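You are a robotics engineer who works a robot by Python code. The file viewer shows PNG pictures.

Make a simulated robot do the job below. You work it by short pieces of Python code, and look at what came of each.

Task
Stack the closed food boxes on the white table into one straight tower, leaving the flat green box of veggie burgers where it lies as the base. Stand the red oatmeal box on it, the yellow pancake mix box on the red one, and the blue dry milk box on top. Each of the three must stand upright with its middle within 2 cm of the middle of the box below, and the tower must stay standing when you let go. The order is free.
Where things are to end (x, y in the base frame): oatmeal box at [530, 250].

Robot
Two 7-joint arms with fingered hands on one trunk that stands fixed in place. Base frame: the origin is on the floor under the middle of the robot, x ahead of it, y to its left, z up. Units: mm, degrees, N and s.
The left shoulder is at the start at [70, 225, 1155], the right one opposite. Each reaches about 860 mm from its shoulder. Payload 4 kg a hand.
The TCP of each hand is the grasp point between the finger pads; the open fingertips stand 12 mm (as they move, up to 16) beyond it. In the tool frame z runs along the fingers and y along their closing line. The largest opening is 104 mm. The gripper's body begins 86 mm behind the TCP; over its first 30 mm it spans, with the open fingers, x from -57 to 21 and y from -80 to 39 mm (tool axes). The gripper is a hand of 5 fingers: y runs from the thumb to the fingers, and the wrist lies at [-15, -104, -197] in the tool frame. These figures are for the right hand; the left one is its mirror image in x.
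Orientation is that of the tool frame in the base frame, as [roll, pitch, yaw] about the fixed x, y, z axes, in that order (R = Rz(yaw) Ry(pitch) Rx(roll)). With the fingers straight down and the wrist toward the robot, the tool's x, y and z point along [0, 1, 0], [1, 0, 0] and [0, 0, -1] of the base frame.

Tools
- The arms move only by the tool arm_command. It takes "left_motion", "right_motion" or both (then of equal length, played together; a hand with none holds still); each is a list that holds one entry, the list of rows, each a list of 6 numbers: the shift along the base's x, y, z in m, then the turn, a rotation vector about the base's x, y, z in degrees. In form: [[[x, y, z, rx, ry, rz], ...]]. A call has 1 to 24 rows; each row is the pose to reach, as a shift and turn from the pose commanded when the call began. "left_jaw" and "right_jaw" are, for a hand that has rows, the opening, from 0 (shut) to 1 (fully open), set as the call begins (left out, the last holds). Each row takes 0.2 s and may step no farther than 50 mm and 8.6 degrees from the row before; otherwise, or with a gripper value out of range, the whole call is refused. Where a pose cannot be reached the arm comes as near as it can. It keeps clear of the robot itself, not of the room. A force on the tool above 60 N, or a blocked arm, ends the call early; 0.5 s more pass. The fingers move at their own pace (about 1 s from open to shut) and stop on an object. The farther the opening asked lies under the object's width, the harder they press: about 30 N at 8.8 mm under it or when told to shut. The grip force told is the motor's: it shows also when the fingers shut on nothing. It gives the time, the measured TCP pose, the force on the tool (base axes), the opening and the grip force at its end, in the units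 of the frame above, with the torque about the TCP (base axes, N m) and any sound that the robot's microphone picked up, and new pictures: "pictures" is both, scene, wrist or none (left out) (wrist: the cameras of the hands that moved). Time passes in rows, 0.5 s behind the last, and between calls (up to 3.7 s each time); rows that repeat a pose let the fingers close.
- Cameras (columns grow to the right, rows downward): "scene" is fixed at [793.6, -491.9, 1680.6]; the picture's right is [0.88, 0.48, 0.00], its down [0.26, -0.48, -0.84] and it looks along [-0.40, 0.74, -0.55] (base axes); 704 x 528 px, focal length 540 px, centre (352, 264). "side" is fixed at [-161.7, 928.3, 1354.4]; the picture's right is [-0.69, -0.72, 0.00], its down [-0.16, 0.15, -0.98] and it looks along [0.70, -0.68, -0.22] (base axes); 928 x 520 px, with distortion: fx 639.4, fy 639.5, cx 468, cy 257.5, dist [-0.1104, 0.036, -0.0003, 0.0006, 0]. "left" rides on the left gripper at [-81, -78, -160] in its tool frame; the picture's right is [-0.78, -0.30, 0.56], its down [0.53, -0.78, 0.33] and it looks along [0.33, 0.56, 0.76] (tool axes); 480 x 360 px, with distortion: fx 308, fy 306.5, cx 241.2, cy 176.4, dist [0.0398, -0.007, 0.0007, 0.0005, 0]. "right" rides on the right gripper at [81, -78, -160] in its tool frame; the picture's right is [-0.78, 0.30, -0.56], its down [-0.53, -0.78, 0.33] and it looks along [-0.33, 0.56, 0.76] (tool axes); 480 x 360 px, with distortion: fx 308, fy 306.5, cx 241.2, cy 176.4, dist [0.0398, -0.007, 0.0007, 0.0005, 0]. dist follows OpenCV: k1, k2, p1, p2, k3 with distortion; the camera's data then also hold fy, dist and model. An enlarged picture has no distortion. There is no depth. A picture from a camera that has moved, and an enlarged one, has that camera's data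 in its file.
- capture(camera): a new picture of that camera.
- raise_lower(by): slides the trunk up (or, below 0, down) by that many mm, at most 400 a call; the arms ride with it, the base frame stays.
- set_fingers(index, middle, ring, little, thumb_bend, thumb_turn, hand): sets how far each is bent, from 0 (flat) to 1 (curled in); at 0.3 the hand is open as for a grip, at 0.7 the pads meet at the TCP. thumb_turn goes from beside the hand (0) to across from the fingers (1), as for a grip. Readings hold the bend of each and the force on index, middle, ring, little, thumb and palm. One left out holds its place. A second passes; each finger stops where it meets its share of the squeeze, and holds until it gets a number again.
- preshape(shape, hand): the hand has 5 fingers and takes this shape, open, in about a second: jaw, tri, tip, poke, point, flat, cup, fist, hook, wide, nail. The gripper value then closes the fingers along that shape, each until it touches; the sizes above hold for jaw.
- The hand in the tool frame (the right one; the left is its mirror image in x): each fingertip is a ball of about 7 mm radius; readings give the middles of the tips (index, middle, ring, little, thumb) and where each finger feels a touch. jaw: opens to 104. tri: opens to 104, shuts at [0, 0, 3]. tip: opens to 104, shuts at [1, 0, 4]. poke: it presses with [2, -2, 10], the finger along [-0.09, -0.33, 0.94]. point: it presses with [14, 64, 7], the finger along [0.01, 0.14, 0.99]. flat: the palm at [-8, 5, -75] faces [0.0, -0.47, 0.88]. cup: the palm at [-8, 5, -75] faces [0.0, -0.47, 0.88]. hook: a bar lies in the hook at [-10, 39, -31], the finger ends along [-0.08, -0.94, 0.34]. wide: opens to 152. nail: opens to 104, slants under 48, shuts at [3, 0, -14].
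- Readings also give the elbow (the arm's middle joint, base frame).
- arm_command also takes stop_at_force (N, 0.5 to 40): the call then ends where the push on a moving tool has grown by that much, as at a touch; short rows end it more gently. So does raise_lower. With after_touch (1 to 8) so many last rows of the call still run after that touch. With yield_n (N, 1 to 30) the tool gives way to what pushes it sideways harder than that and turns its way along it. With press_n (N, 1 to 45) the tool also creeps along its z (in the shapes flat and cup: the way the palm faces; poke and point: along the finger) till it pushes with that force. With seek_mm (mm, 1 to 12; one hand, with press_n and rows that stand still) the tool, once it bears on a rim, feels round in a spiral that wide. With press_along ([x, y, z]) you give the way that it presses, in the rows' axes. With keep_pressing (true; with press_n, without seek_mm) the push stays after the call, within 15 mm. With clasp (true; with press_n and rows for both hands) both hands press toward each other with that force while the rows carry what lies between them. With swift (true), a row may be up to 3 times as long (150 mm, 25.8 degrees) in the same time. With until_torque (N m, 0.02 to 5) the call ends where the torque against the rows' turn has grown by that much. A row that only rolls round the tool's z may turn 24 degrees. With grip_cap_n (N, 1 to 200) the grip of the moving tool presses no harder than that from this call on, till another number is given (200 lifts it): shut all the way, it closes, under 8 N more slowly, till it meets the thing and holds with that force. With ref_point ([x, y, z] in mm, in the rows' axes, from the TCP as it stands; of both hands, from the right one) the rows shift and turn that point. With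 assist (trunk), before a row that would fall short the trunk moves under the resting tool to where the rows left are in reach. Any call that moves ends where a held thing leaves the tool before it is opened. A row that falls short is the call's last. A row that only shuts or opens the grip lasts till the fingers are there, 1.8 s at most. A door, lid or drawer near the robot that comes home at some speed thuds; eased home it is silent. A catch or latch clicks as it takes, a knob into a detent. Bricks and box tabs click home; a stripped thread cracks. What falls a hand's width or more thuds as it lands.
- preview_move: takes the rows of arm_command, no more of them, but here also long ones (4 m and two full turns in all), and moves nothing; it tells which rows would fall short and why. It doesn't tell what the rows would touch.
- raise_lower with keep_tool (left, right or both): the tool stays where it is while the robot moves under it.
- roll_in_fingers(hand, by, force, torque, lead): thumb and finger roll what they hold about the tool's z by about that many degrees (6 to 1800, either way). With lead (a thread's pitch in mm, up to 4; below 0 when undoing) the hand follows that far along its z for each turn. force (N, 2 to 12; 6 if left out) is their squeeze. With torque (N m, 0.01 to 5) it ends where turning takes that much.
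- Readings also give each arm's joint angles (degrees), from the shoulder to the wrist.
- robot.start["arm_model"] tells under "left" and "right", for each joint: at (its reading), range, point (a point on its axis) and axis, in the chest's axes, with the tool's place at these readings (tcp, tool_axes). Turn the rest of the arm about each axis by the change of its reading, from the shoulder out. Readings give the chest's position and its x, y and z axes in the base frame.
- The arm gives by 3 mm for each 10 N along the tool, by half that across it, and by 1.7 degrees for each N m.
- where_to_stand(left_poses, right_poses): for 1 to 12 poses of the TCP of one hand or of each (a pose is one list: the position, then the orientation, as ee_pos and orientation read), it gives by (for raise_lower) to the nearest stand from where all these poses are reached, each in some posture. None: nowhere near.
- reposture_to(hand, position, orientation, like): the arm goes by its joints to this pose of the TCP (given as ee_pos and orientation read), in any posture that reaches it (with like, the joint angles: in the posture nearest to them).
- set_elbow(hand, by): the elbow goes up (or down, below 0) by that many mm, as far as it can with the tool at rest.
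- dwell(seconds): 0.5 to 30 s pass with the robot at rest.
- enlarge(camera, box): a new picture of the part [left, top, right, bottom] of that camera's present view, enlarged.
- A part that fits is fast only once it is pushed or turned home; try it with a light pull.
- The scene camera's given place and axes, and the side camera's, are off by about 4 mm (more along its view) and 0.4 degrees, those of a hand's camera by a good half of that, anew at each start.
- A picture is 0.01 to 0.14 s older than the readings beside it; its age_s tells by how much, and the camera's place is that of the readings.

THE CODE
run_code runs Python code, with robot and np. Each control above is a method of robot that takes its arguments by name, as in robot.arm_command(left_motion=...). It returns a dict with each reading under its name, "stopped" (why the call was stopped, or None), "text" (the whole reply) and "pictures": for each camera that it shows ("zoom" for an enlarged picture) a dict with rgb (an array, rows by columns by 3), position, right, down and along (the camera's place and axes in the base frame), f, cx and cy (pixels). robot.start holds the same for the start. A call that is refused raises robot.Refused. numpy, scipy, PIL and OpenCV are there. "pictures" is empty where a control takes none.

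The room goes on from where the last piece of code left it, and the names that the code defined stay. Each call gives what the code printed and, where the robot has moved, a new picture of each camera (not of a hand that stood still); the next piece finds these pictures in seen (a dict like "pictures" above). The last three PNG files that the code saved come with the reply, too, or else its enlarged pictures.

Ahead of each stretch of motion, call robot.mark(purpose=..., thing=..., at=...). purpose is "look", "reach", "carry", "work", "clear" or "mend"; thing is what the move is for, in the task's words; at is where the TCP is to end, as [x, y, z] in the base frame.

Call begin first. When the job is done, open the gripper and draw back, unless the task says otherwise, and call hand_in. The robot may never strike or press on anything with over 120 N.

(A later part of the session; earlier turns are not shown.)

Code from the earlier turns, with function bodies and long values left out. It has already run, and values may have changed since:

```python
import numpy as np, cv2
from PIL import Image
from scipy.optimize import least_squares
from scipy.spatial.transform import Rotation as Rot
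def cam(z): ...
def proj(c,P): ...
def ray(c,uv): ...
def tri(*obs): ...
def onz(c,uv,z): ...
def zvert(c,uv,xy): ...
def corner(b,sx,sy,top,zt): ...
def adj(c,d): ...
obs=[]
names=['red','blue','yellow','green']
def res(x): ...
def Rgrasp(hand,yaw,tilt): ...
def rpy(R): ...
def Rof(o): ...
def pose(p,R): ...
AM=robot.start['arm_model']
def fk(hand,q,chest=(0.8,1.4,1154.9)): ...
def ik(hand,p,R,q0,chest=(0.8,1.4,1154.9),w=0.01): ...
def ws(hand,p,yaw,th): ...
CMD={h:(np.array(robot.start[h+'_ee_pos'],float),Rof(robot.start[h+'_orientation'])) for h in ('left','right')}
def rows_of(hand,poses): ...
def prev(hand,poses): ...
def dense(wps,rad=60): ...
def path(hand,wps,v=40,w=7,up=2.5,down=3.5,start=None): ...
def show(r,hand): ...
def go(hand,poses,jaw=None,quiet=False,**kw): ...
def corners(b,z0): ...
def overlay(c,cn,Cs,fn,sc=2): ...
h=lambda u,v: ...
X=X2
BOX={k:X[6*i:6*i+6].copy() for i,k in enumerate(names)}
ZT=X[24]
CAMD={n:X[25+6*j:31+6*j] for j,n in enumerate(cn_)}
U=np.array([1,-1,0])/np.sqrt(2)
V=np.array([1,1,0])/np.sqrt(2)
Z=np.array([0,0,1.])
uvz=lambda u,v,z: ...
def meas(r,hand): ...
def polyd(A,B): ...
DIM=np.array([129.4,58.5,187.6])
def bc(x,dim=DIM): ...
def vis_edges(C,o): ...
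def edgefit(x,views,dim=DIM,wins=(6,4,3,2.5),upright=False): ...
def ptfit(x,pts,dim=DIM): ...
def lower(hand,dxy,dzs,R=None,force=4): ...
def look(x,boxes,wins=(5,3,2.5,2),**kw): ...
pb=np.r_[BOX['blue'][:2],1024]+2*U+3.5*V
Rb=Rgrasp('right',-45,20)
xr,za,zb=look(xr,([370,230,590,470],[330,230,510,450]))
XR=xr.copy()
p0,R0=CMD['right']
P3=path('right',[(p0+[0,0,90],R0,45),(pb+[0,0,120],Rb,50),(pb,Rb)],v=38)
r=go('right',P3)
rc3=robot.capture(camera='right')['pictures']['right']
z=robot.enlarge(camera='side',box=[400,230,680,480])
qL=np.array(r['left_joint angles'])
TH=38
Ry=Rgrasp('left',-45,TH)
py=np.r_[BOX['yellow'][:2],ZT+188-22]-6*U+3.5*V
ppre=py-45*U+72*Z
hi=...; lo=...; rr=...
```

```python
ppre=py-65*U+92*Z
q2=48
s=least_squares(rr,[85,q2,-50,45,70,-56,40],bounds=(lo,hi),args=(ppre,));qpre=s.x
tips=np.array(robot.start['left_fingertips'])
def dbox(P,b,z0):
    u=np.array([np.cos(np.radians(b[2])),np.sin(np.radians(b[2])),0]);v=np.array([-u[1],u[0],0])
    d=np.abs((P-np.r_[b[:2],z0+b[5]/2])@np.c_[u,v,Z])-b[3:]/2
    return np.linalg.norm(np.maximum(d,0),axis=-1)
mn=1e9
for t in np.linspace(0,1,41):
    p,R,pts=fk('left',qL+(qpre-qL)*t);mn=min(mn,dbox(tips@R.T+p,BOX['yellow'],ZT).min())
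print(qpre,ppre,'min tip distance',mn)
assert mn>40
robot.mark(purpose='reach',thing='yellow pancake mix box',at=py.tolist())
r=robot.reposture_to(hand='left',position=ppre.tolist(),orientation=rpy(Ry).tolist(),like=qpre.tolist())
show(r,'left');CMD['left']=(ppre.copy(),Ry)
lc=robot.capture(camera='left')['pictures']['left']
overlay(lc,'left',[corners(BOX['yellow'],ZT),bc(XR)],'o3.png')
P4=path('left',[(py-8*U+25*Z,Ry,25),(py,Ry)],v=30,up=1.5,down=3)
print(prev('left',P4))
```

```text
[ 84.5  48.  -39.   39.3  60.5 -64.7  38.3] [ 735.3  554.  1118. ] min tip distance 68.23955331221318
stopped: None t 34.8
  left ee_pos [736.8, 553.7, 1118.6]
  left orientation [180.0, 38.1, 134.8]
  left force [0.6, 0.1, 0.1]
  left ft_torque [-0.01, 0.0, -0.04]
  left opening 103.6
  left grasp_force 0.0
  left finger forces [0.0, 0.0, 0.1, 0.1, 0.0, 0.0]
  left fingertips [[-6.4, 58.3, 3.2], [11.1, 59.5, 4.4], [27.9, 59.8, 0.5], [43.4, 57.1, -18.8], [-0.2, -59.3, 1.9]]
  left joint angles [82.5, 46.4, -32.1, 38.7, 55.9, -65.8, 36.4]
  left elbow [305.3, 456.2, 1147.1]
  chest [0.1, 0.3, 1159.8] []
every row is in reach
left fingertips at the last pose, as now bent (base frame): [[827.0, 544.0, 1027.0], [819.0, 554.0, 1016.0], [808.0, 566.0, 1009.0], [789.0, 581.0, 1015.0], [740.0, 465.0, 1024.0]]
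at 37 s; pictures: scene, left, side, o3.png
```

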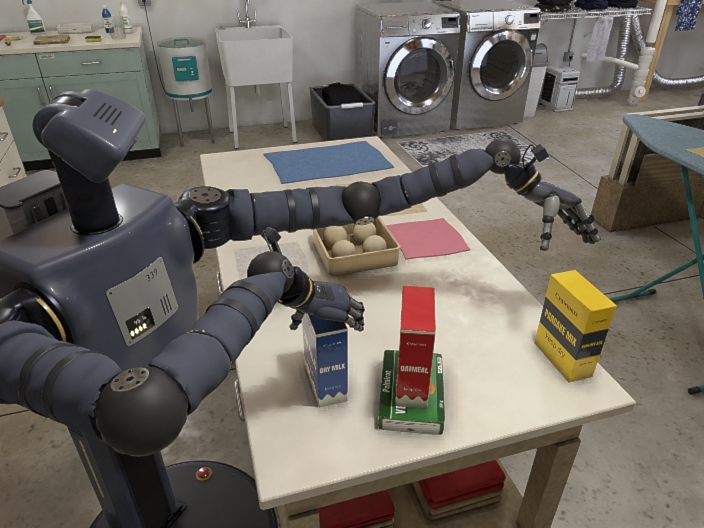

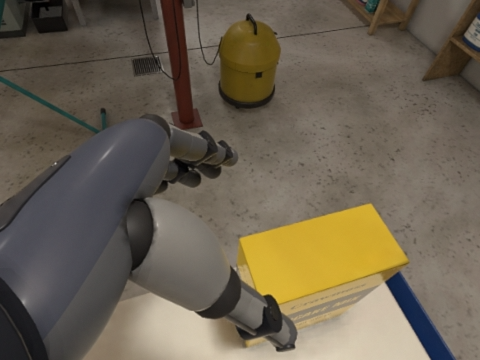

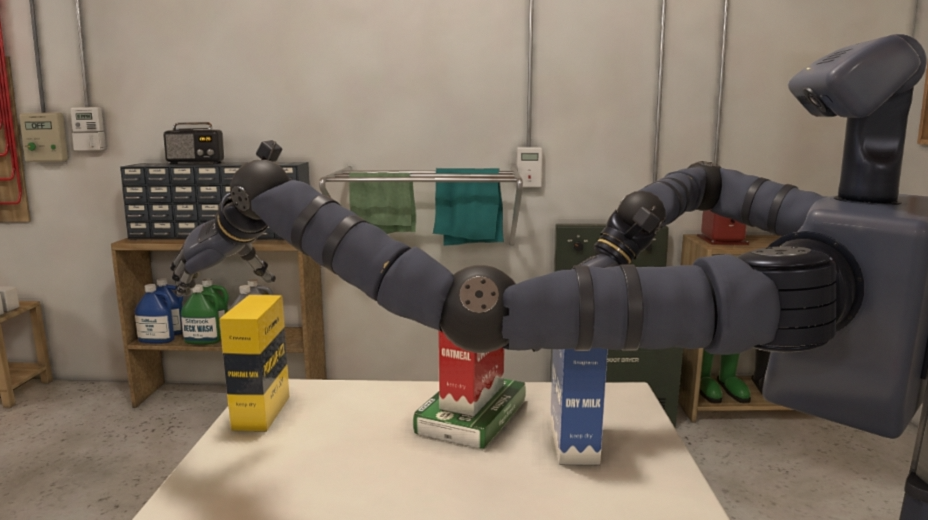

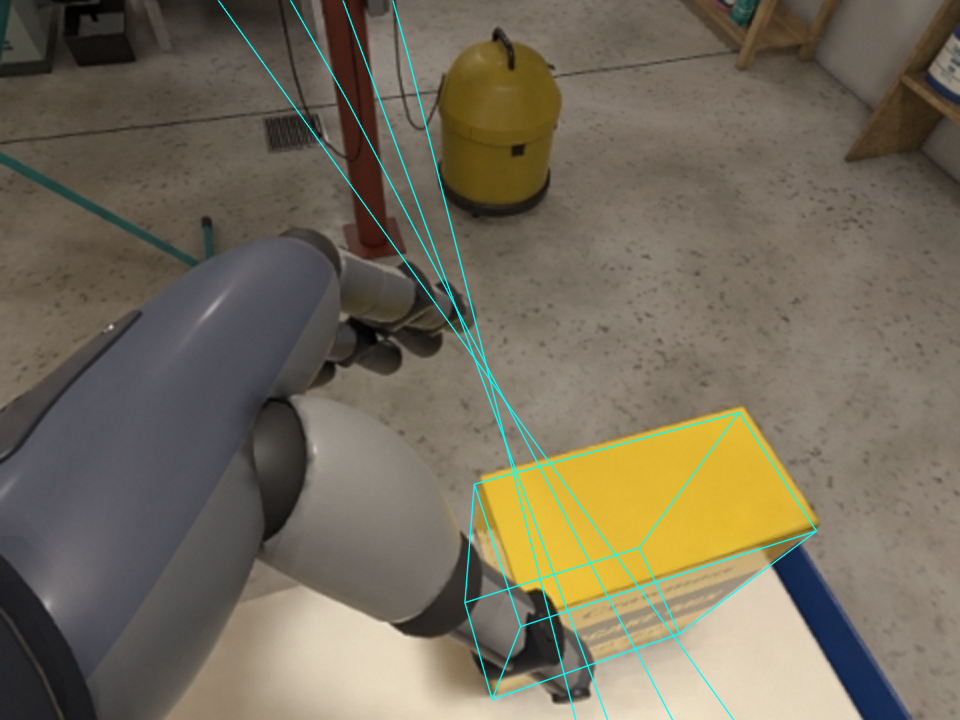

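```python
for k,s_,top,uv,w in [('yellow',(-1,1),1,h(480,475),1),('yellow',(1,1),1,h(743,406),1),('yellow',(1,-1),1,h(819,522),1)]:
    obs.append(('left',lc,k,s_,top,uv,w))
f=least_squares(res,X);X2=f.x
for i,k in enumerate(names):print(k,X2[6*i:6*i+6])
print('table',X2[24]);print(np.round(X2[25:].reshape(4,6),2).tolist());print(f.cost*2,f.fun[-30:-24])
yb=X2[12:18];CAMD['left']=X2[37:43]
py=np.r_[yb[:2],X2[24]+yb[5]-22]-6*U+2.5*V;print(py)
P4=path('left',[(py-8*U+25*Z,Ry,25),(py,Ry)],v=30,up=1.5,down=3)
t=prev('left',P4);print(t)
assert t.startswith('every')
robot.mark(purpose='reach',thing='yellow pancake mix box',at=py.tolist())
r=go('left',P4)
lc2=robot.capture(camera='left')['pictures']['left']
overlay(lc2,'left',[corners(yb,X2[24])],'o3.png')
z=robot.enlarge(camera='side',box=[170,220,340,440]);overlay(cam(z),'side',[corners(BOX['yellow'],ZT)],'o2.png',1)
z=robot.enlarge(camera='scene',box=[490,200,650,390]);overlay(cam(z),'scene',[corners(BOX['yellow'],ZT)],'o1.png',1)
```

```text
red [282.2  93.  -45.  130.1  58.4 187.7]
blue [361.1 198.6 -45.  129.6  58.6 188. ]
yellow [786.3 502.4 -45.1 129.5  58.9 189. ]
green [534.6 247.1 -68.  185.3 120.5  33.5]
table 859.795923034146
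[[0.22, -1.34, -2.49, 0.1, 0.24, 0.11], [-0.94, 1.22, -4.97, -0.05, 0.09, 0.0], [-0.08, 1.18, -0.25, 0.03, 0.17, 0.05], [1.13, -1.25, -6.87, 0.03, -0.02, 0.26]]
39.19997649234301 [-0.4  0.4 -0.5 -0.1  0.1  0.3]
[ 783.8  508.4 1026.8]
every row is in reach
left fingertips at the last pose, as now bent (base frame): [[829.0, 545.0, 1028.0], [821.0, 555.0, 1017.0], [811.0, 566.0, 1009.0], [792.0, 581.0, 1015.0], [743.0, 466.0, 1025.0]]
stopped: None t 41.0
  left ee_pos [785.9, 509.5, 1026.0]
  left orientation [-180.0, 38.2, 134.9]
  left force [0.4, -0.2, -0.5]
  left ft_torque [0.0, -0.01, 0.01]
  left opening 103.6
  left grasp_force 0.1
  left finger forces [0.0, 0.0, 0.0, 0.0, 0.0, 0.0]
  left fingertips [[-6.4, 58.3, 3.2], [11.1, 59.5, 4.4], [27.9, 59.8, 0.5], [43.4, 57.1, -18.8], [-0.2, -59.3, 1.9]]
  left joint angles [76.6, 38.2, -32.0, 31.3, 53.8, -53.8, 36.6]
  left elbow [330.6, 420.1, 1117.3]
  chest [-0.1, 0.5, 1159.8] []
at 44 s; pictures: scene, left, side, o3.png, o2.png, o1.png
```

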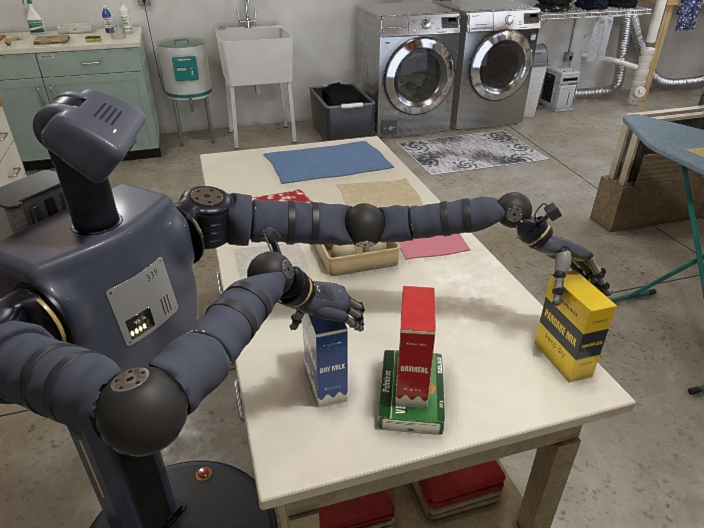

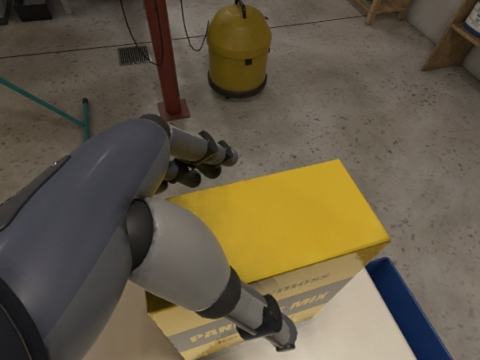

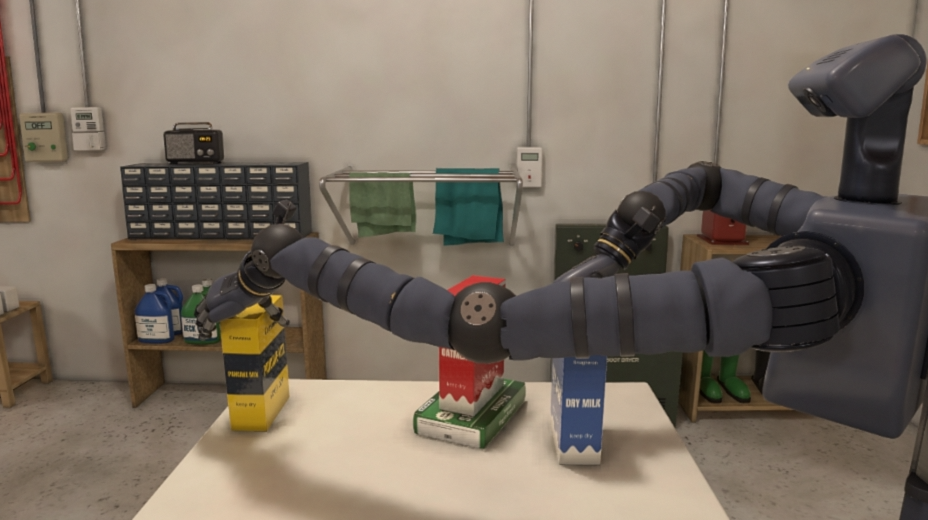

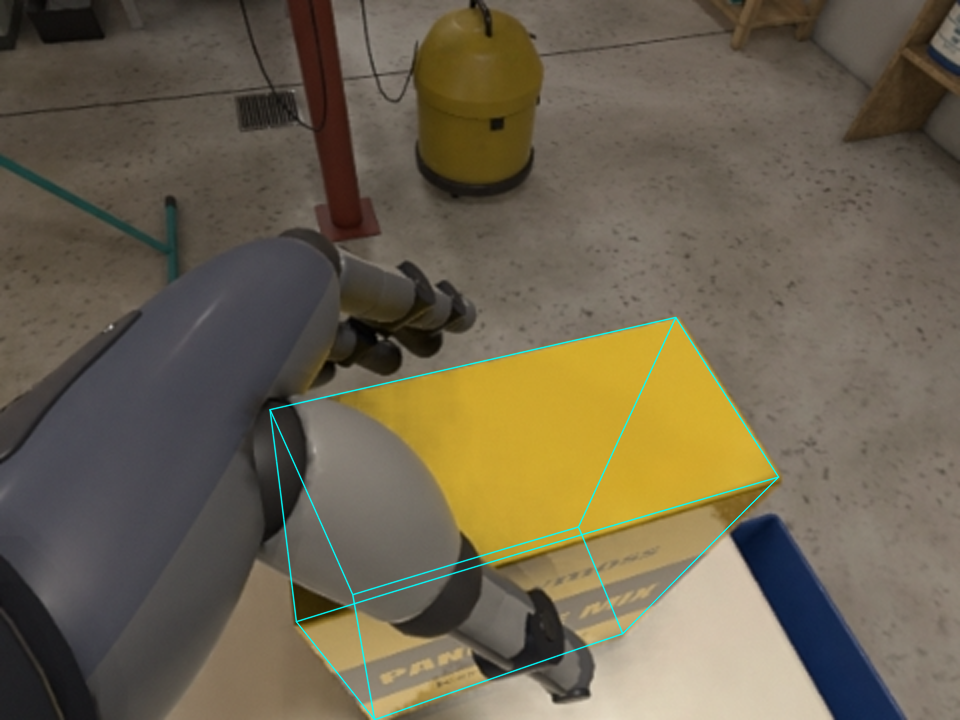

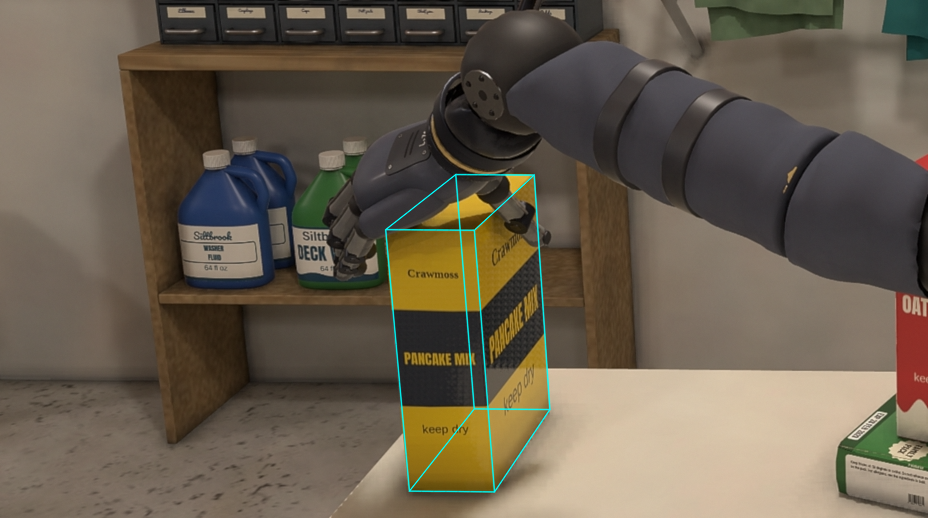

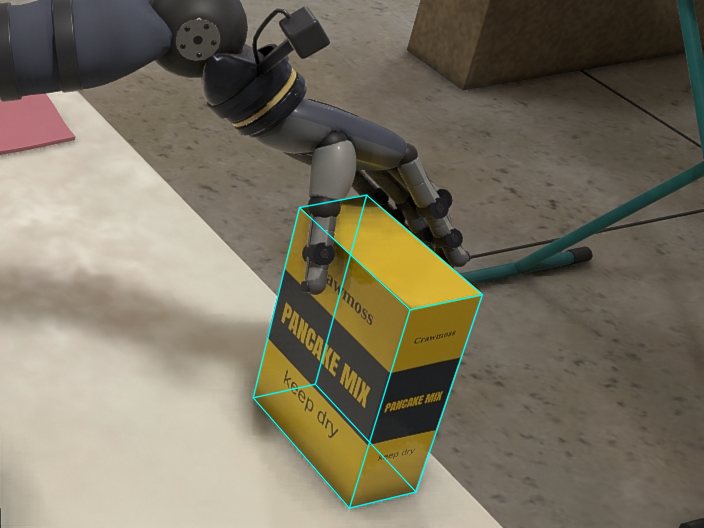

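```python
r=go('left',[CMD['left']]*4,jaw=0,grip_cap_n=22)
xy_=np.r_[BOX['yellow'][:2],ZT+94,0,0,-45]
xy_,za,zb=look(xy_,([170,220,340,440],[490,200,650,390]))
overlay(robot.capture(camera='left')['pictures']['left'],'left',[corners(yb,X2[24])],'o3.png')
```

```text
stopped: None t 48.9
  left ee_pos [785.9, 509.2, 1026.5]
  left orientation [179.9, 38.2, 134.6]
  left force [0.5, 0.5, -0.4]
  left ft_torque [0.07, -0.08, -0.12]
  left opening 51.7
  left grasp_force 22.1
  left finger forces [11.7, 5.7, 3.4, 1.5, 22.4, 0.0]
  left fingertips [[-6.6, 26.0, 4.9], [11.2, 26.3, 3.7], [28.4, 26.0, 0.2], [43.0, 25.6, -11.9], [-0.5, -42.4, 3.1]]
  left joint angles [76.5, 38.3, -32.0, 31.5, 53.8, -53.7, 36.4]
  left elbow [333.0, 421.9, 1116.8]
  chest [-0.1, 0.4, 1159.8] [('left_touch', [[-6.4, 22.0, 3.9], [11.4, 21.8, 3.9], [27.5, 20.8, 0.0], [43.7, 20.6, -12.1], [-0.3, -36.3, 3.2]])]
fit [782.63, 501.44, 954.54, -0.39, -0.08, -44.95] n 221 median 0.27
at 53 s; pictures: scene, left, side, o1.png, o2.png, o3.png
```

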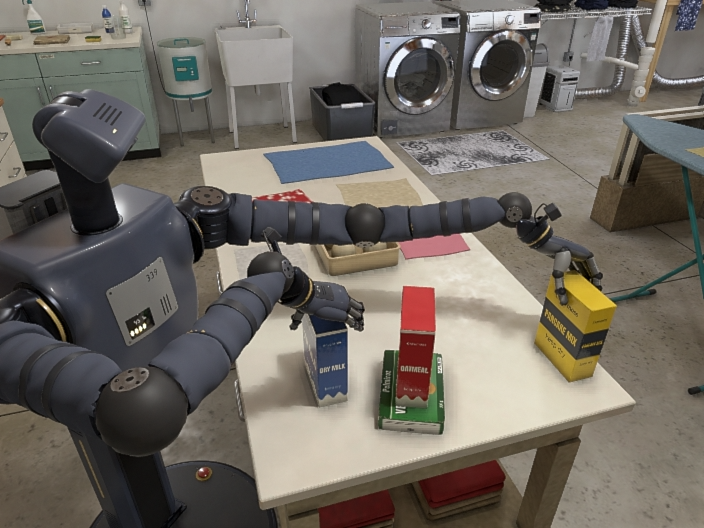

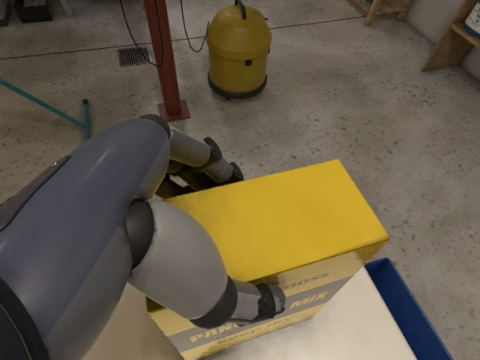

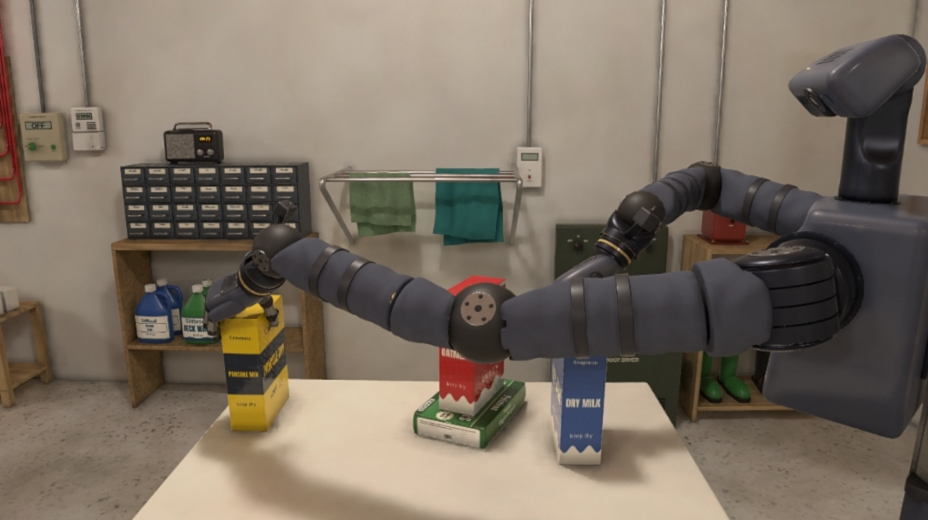

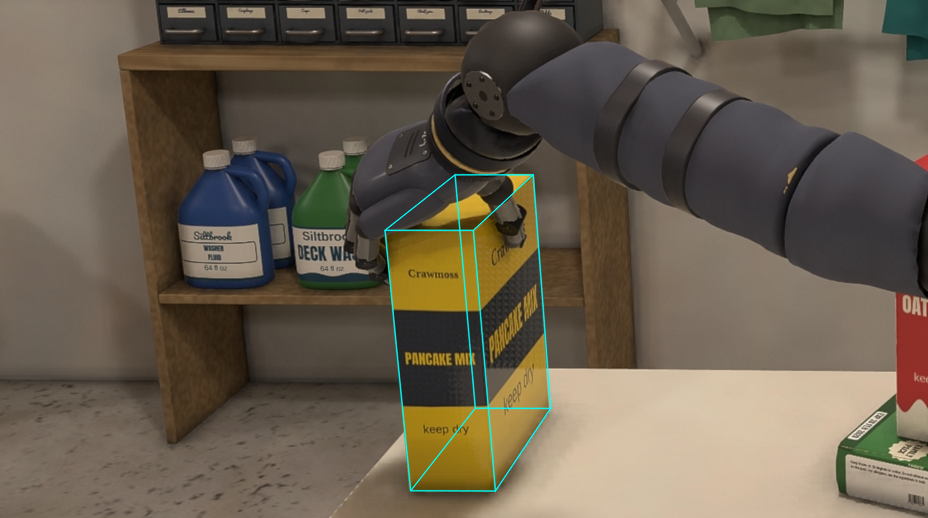

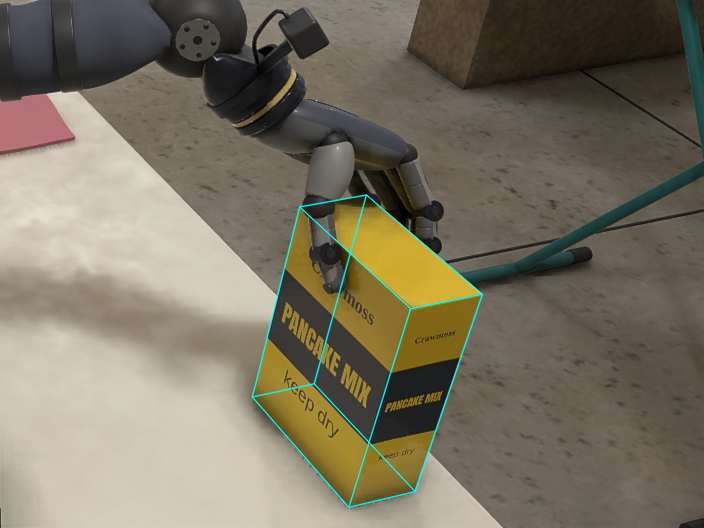

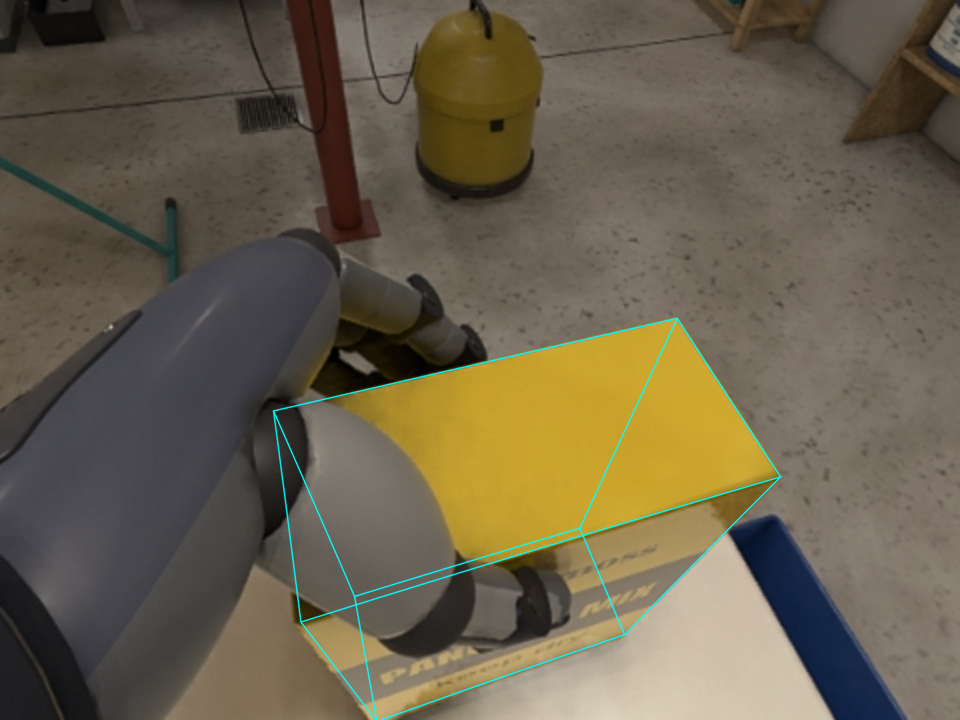

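```python
pm,Rm=meas(r,'left');p0,R0=CMD['left']
ClY=(bc(xy_)-pm)@Rm
Rt=Rot.from_euler('z',XR[5]-xy_[5],degrees=True).as_matrix()@Rm
redtop=XR[2]+DIM[2]/2
cen=np.r_[XR[:2],redtop+25+DIM[2]/2]
pt=cen-Rt@ClY.mean(0)
Rc=Rot.from_euler('z',XR[5]-xy_[5],degrees=True).as_matrix()@R0
P5=path('left',[(p0+[-8,-3,55],R0,35),(np.array([655,375,pt[2]+18]),Rgrasp('left',-59,TH),110),(pt,Rc)],v=34)
for p,R in P5:
    C=ClY@R.T+p;print(p,rpy(R),'gap to red',round(polyd(C[:4,:2],bc(XR)[4:,:2])),'bottom over red',(C[:,2].min()-redtop).round())
t=prev('left',P5);print(t)
```

```text
[ 782.9  508.  1033.1] [180.  38. 135.] gap to red 272 bottom over red -217.0
[ 780.1  506.9 1052.2] [180.  38. 135.] gap to red 269 bottom over red -197.0
[ 772.8  501.3 1081.3] [-180.    38.   134.5] gap to red 260 bottom over red -168.0
[ 760.6  489.  1108.3] [180.   38.  133.2] gap to red 244 bottom over red -141.0
[ 746.5  473.7 1132.9] [180.   38.  131.6] gap to red 224 bottom over red -117.0
[ 732.4  458.5 1157.5] [-180.   38.  130.] gap to red 204 bottom over red -92.0
[ 718.2  443.2 1182.1] [180.   38.  128.3] gap to red 184 bottom over red -68.0
[ 704.1  428.  1206.7] [180.   38.  126.7] gap to red 164 bottom over red -43.0
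[ 689.1  411.8 1230.1] [-180.   38.  125.] gap to red 143 bottom over red -20.0
[ 671.8  393.4 1250. ] [180.   38.  123.2] gap to red 118 bottom over red 0.0
[ 652.5  373.  1265.6] [180.   38.  121.3] gap to red 92 bottom over red 16.0
[ 631.5  351.  1276.1] [180.   38.  119.4] gap to red 63 bottom over red 26.0
[ 609.5  328.1 1281.3] [180.   38.  117.6] gap to red 33 bottom over red 32.0
[ 587.2  305.  1281.6] [180.   38.  115.8] gap to red 4 bottom over red 32.0
[ 565.7  282.7 1278.6] [-180.    38.   114.1] gap to red -16 bottom over red 29.0
[ 549.8  266.3 1276.2] [180.   38.  112.9] gap to red -8 bottom over red 27.0
[ 540.3  256.5 1274.8] [180.   38.  112.2] gap to red -2 bottom over red 25.0
[ 537.1  253.2 1274.3] [180.   38.  111.9] gap to red -1 bottom over red 25.0
every row is in reach
left fingertips at the last pose, as now bent (base frame): [[564.0, 256.0, 1275.0], [559.0, 269.0, 1264.0], [553.0, 283.0, 1258.0], [546.0, 301.0, 1257.0], [499.0, 236.0, 1272.0]]
at 55 s; pictures: scene, side
```

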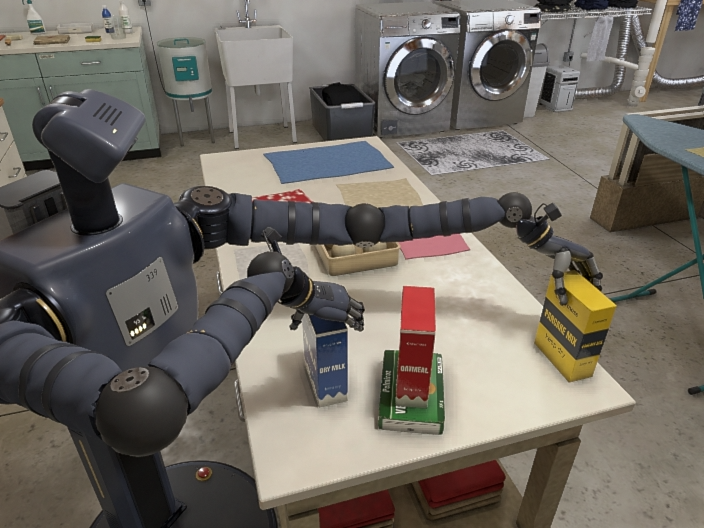

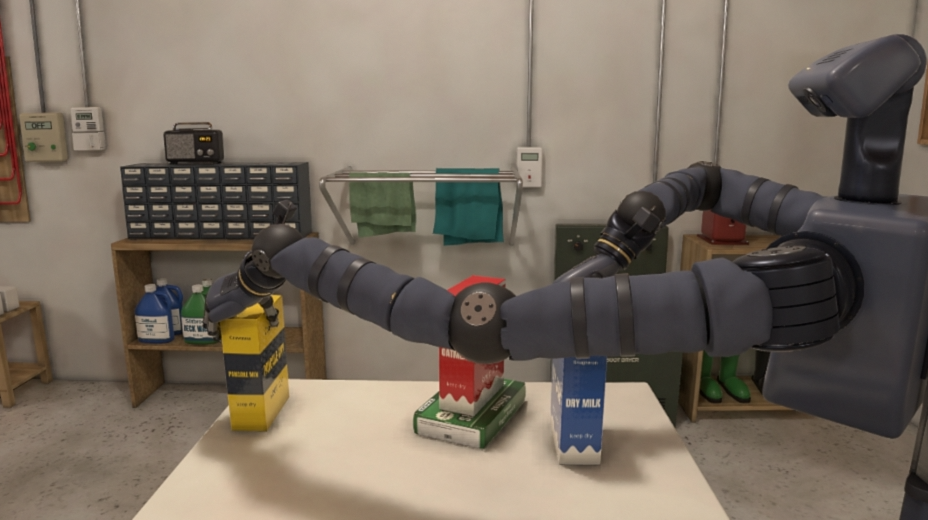

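```python
robot.mark(purpose='carry',thing='yellow pancake mix box',at=(pt-[0,0,25]).tolist())
r=go('left',P5)
pm,Rm=meas(r,'left')
xy2,za,zb=look(np.r_[(ClY@Rm.T+pm).mean(0),0,0,XR[5]],([370,130,590,370],[330,150,510,370]),wins=(9,6,4,3,2))
print(bc(xy2));print(bc(XR)[4:])
```

```text
stopped: None t 60.4
  left ee_pos [539.2, 253.0, 1272.3]
  left orientation [-179.9, 38.0, 112.1]
  left force [-0.5, 0.8, -5.7]
  left ft_torque [0.03, 0.0, -0.02]
  left opening 49.1
  left grasp_force 21.9
  left finger forces [11.7, 5.7, 3.3, 1.1, 21.8, 0.0]
  left fingertips [[-6.6, 26.0, 4.9], [11.2, 26.3, 3.7], [28.4, 26.0, 0.2], [43.0, 25.6, -11.9], [-0.5, -42.4, 3.1]]
  left joint angles [85.0, 50.7, -29.3, 103.8, 73.0, -101.1, 75.1]
  left elbow [288.2, 471.8, 1163.0]
  chest [-0.2, 0.2, 1161.7] [('left_touch', [[-5.8, 22.3, 4.0], [10.4, 21.5, 3.9], [28.1, 20.4, -0.2], [42.5, 20.6, -11.3], [-0.7, -37.3, 3.1]])]
fit [532.44, 245.36, 1201.05, -1.03, 1.6, -67.88] n 125 median 0.25
[[ 478.5  296.  1109.6]
 [ 532.6  318.1 1108.6]
 [ 581.3  198.3 1105. ]
 [ 527.2  176.2 1106. ]
 [ 483.5  292.5 1297.1]
 [ 537.7  314.5 1296.1]
 [ 586.4  194.7 1292.5]
 [ 532.2  172.6 1293.5]]
[[ 479.8  296.5 1083.5]
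 [ 534.1  318.3 1083.4]
 [ 582.5  198.3 1083.5]
 [ 528.2  176.5 1083.6]]
at 62 s; pictures: scene, left, side, o1.png, o2.png
```

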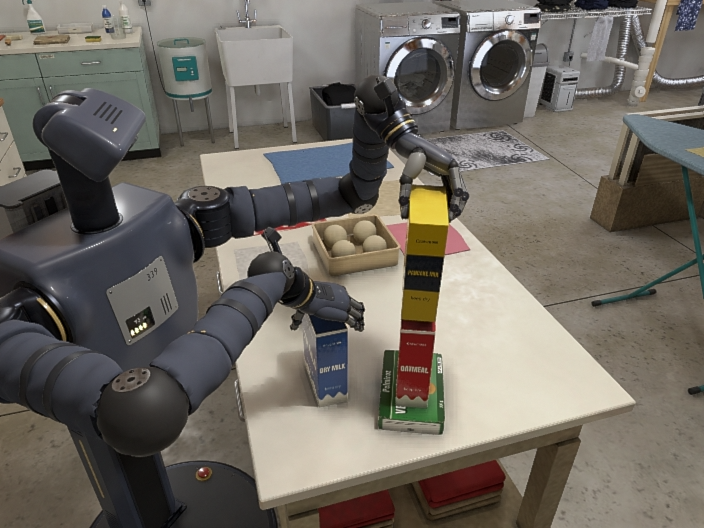

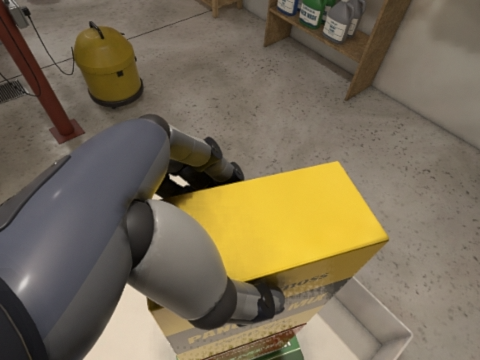

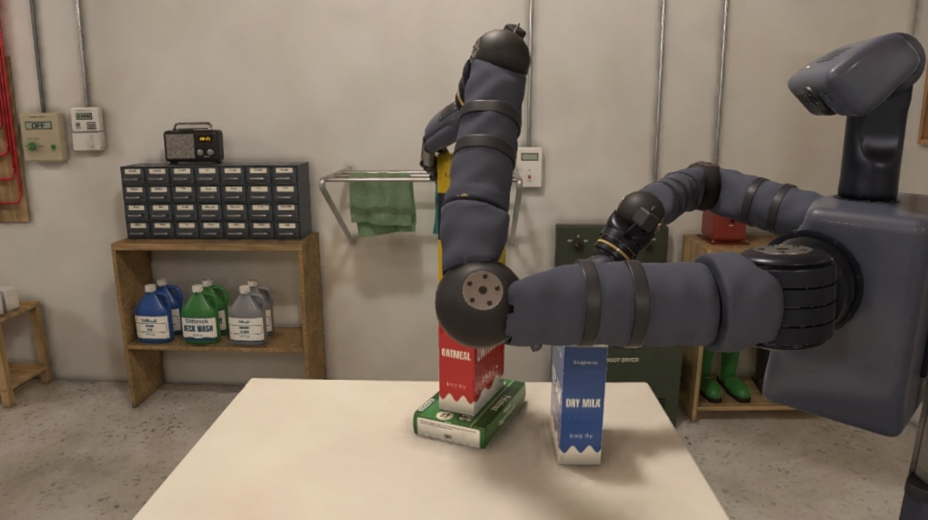

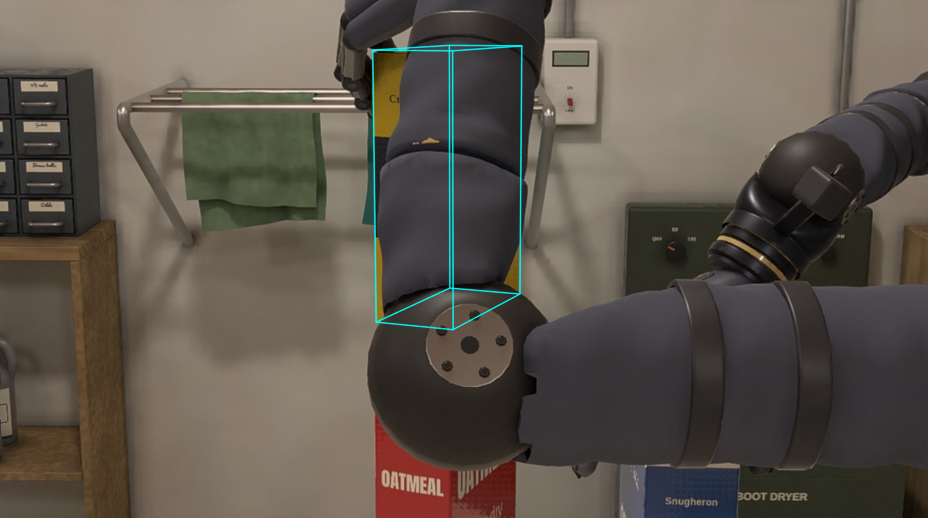

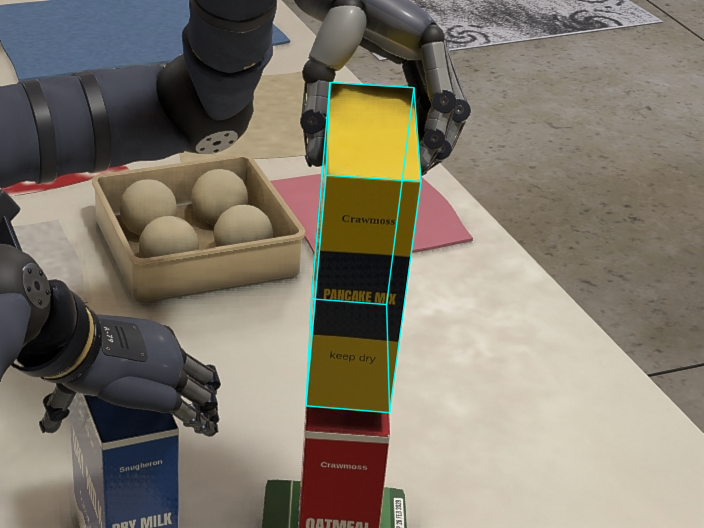

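```python
ypose=np.r_[BOX['yellow'][:2],ZT+94.2,0,0,-45]
Cy=bc(ypose)
pts=[(lc,5,h(480,475)),(lc,6,h(743,406)),(lc,7,h(819,522)),(lc2,6,h(678,318)),(lc2,7,h(778,478))]
f=least_squares(lambda d:np.r_[np.concatenate([proj(adj(c,d),Cy[i])[0]-uv for c,i,uv in pts]),d/np.array([2,2,5,.2,.2,.2])],np.zeros(6));print(f.x,f.fun);CAMD['left']=f.x
lc3=robot.capture(camera='left')['pictures']['left']
x_pre=edgefit(ypose,[(lc2,'left')],wins=(3,2,2))
x_now=edgefit(xy2,[(lc3,'left')],wins=(4,3,2,2))
x_s=edgefit(xy2,[(zb,'scene')],wins=(3,2,2))
x_all=edgefit(xy2,[(zb,'scene'),(lc3,'left')],wins=(4,3,2,2))
overlay(lc3,'left',[bc(x_all),bc(XR)],'o3.png');overlay(lc2,'left',[bc(x_pre)],'o1.png')
print(bc(x_all))
```

```text
[-0.6  3.2 -2.  -0.2  0.  -0. ] [ 0.3  0.6  0.1  0.1  0.3  0.2 -0.8  0.2  0.1 -0.3 -0.3  1.6 -0.4 -1.   0.1 -0.2]
fit [781.04, 500.65, 956.51, -0.32, 0.21, -44.93] n 76 median 0.21
fit [529.54, 248.68, 1201.06, -1.15, 2.56, -67.47] n 68 median 0.09
fit [532.42, 244.87, 1201.29, -1.07, 1.59, -67.73] n 98 median 0.24
fit [531.4, 247.08, 1199.74, -1.09, 1.52, -67.6] n 152 median 0.46
[[ 477.1  297.3 1108.3]
 [ 531.2  319.7 1107.2]
 [ 580.5  200.1 1103.7]
 [ 526.4  177.7 1104.8]
 [ 482.3  294.1 1295.8]
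 [ 536.4  316.4 1294.7]
 [ 585.7  196.8 1291.2]
 [ 531.6  174.5 1292.3]]
at 64 s; pictures: o3.png, o1.png
```

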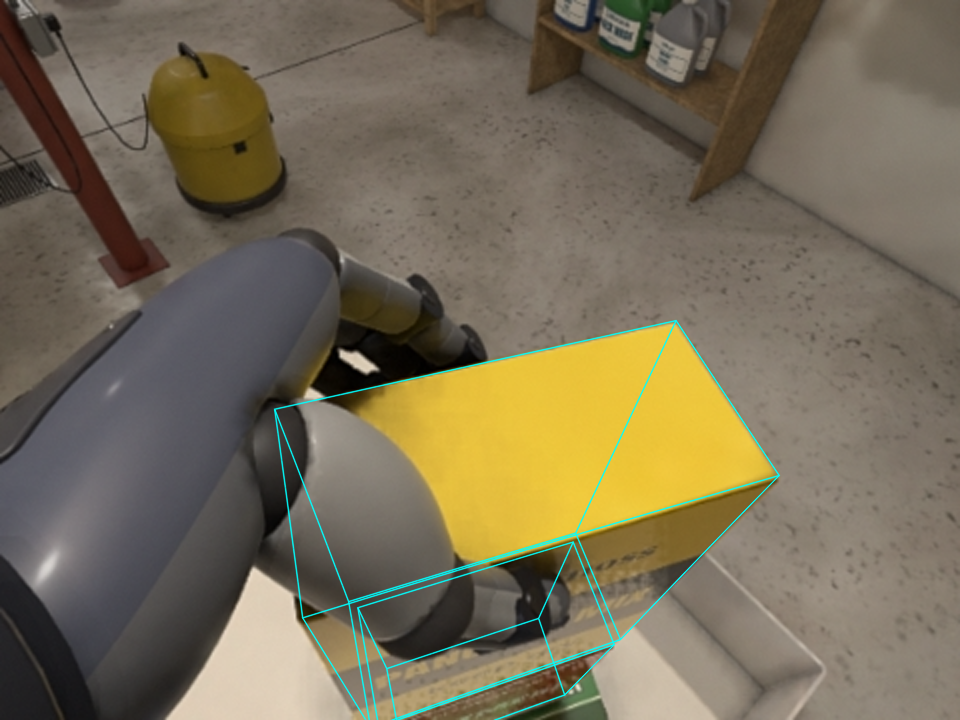

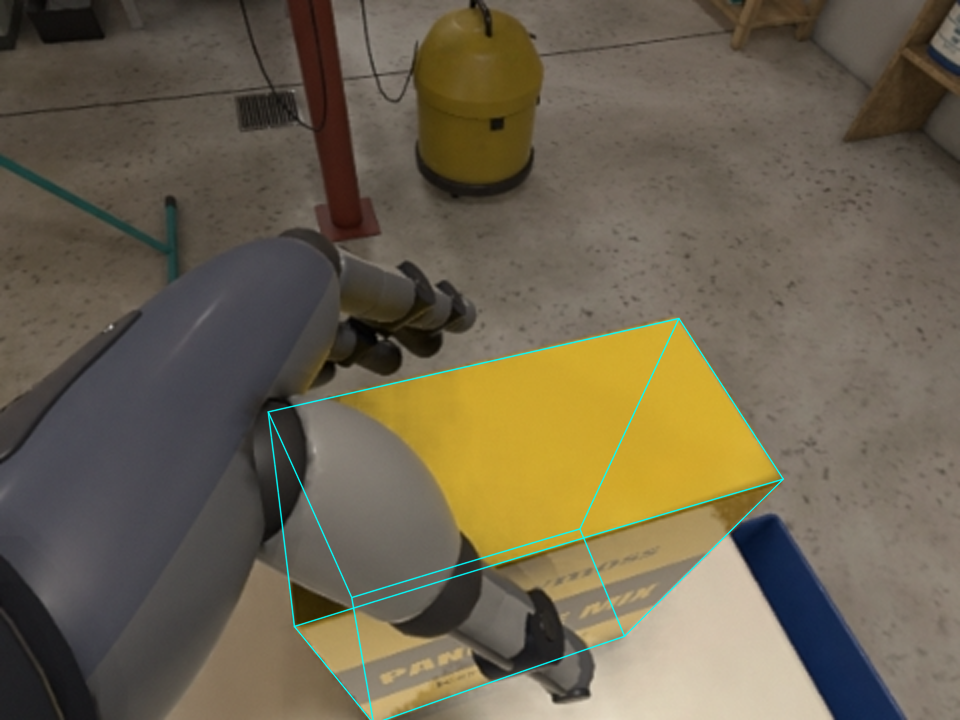

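```python
def setdown(hand,x,target,ztop,force=4):
    p0,R0=CMD[hand]
    Rb_=Rot.from_euler('xyz',x[3:],degrees=True).as_matrix();dR=Rot.from_euler('z',target[2],degrees=True).as_matrix()@Rb_.T
    pend=np.r_[target[:2],ztop+DIM[2]/2]+dR@(p0-x[:3]);d=pend-p0;print('shift to touch',d,'turn',np.degrees(Rot.from_matrix(dR).as_rotvec()))
    H=-d[2];n=int(np.ceil((H-6)/4.6));dz=[(H-6)/n]*n+[2.5,2]+[1.5]*6
    return lower(hand,d[:2],dz,R=dR@R0,force=force),pend
xyh=(xy2+x_all)/2
robot.mark(purpose='carry',thing='yellow pancake mix box',at=[535,256,1250])
r,pend=setdown('left',xyh,[XR[0],XR[1],XR[5]],redtop)
xy3,za,zb=look(np.r_[XR[:2],redtop+93.8,0,0,XR[5]],([370,130,590,370],[330,170,510,390]),wins=(6,4,3,2))
print(edgefit(xy3,[(zb,'scene')],wins=(3,2,2)));print(bc(xy3)[:4])
```

```text
shift to touch [ -2.9   2.4 -23.1] turn [-1.  -1.6 -0.3]
stopped: stopped in row 9 (left hand): the force on the tool changed by as much as was asked; the commanded pose now lies on the row's line, as far along as the tool got t 67.2
  left ee_pos [536.0, 256.9, 1252.0]
  left orientation [178.7, 39.5, 110.7]
  left force [-0.5, -0.1, -2.8]
  left ft_torque [0.03, -0.11, 0.0]
  left opening 48.0
  left grasp_force 22.2
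  left finger forces [11.6, 6.2, 2.7, 1.4, 21.9, 0.1]
  left fingertips [[-4.9, 24.8, 4.0], [11.2, 26.3, 3.7], [27.3, 26.5, 0.0], [43.5, 25.5, -12.0], [-1.5, -41.9, 3.2]]
  left joint angles [79.3, 53.8, -26.9, 107.9, 73.5, -96.9, 75.5]
  left elbow [271.6, 486.7, 1144.4]
  chest [-0.5, 0.3, 1161.7] [('left_touch', [[-5.4, 22.5, 3.8], [11.0, 20.4, 4.0], [26.4, 21.5, 0.1], [42.8, 19.8, -11.8], [0.0, -37.0, 2.4]])]
fit [531.32, 246.53, 1177.07, -0.21, 2.27, -68.21] n 131 median 0.49
fit [532.06, 243.82, 1180.23, -0.17, -1.52, -68.03] n 77 median 0.32
[ 532.1  243.8 1180.2   -0.2   -1.5  -68. ]
[[ 478.5  299.  1086. ]
 [ 532.8  320.7 1085.8]
 [ 580.8  200.7 1080.7]
 [ 526.5  179.  1080.9]]
at 69 s; pictures: scene, left, side, o1.png, o2.png
```

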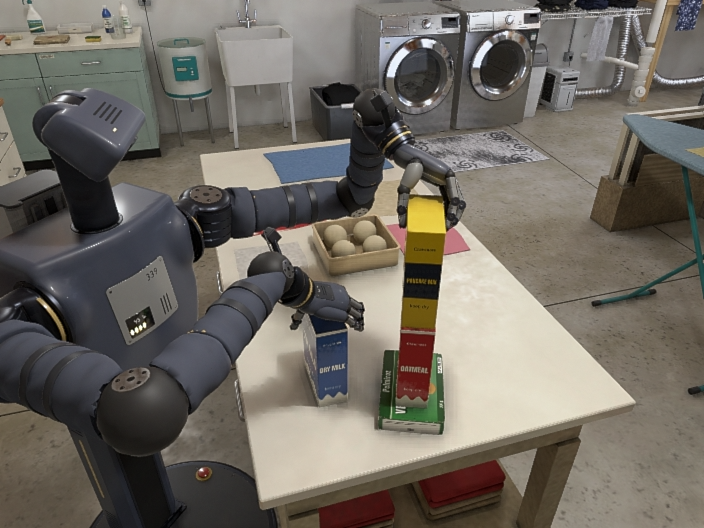

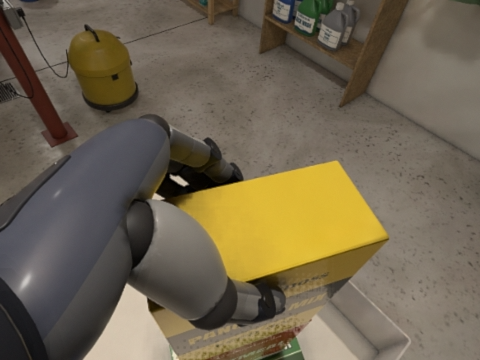

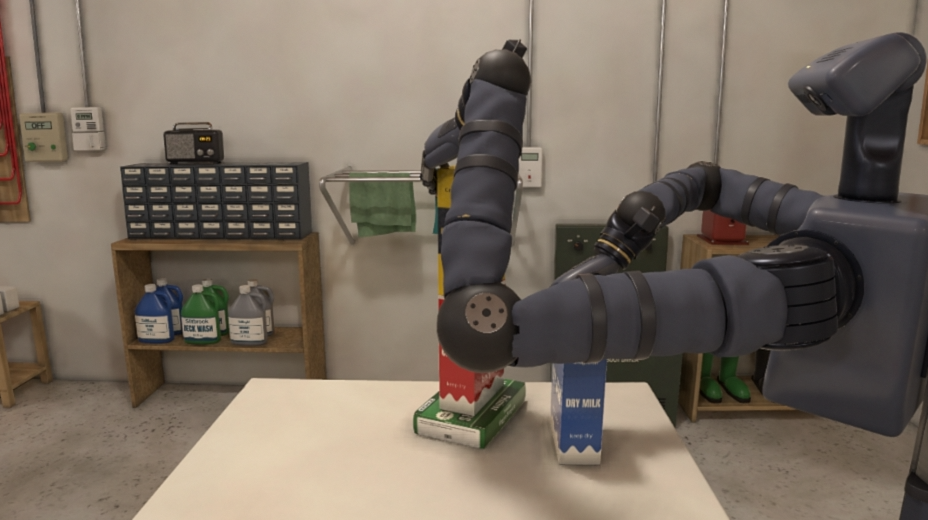

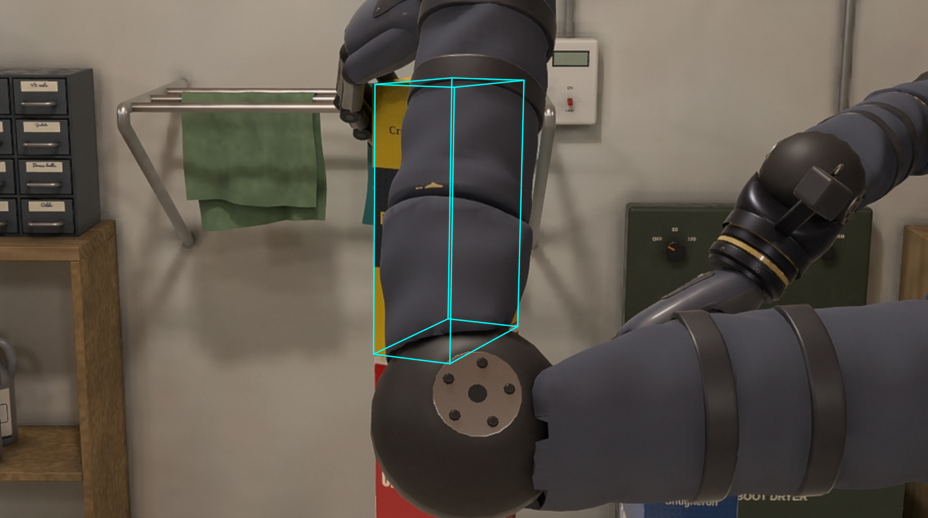

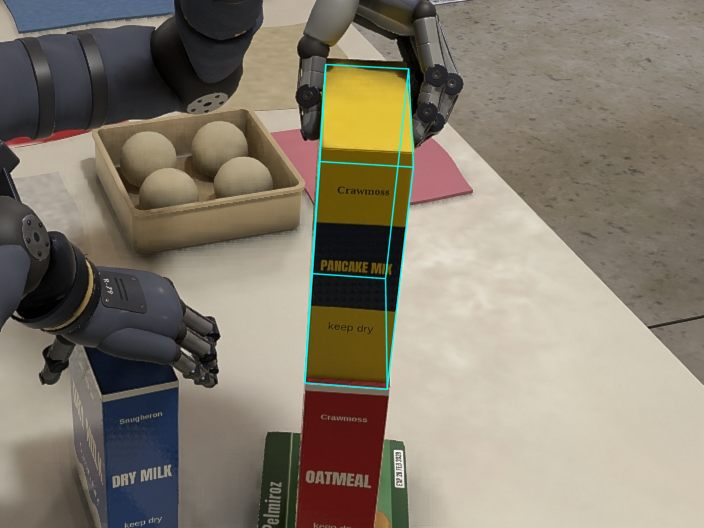

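```python
zc=cam(robot.enlarge(camera='scene',box=[380,290,460,350]));Image.fromarray(zc['rgb']).save('o1.png')
zd=cam(robot.enlarge(camera='side',box=[420,270,530,350]));Image.fromarray(zd['rgb']).save('o2.png')
Image.fromarray(zb['rgb']).save('o3.png')
ideal=np.r_[XR[:2],redtop+93.8,0,0,XR[5]]
print(proj(adj(zc,CAMD['scene']),bc(XR)[4:]));print(proj(adj(zb,CAMD['scene']),bc(ideal)));print(proj(adj(zd,CAMD['side']),bc(XR)[4:]))
```

```text
[[202.4 -37.7]
 [474.  -20. ]
 [484.4 367.5]
 [181.  345.5]]
[[311.  277.8]
 [385.1 282.5]
 [387.9 388.2]
 [305.2 382.3]
 [324.5  64.2]
 [406.9  68.2]
 [413.  158.9]
 [319.8 153.8]]
[[456.7 190.9]
 [227.1 161.7]
 [449.4  35.2]
 [658.9  58.5]]
at 72 s; pictures: o1.png, o2.png, o3.png
```

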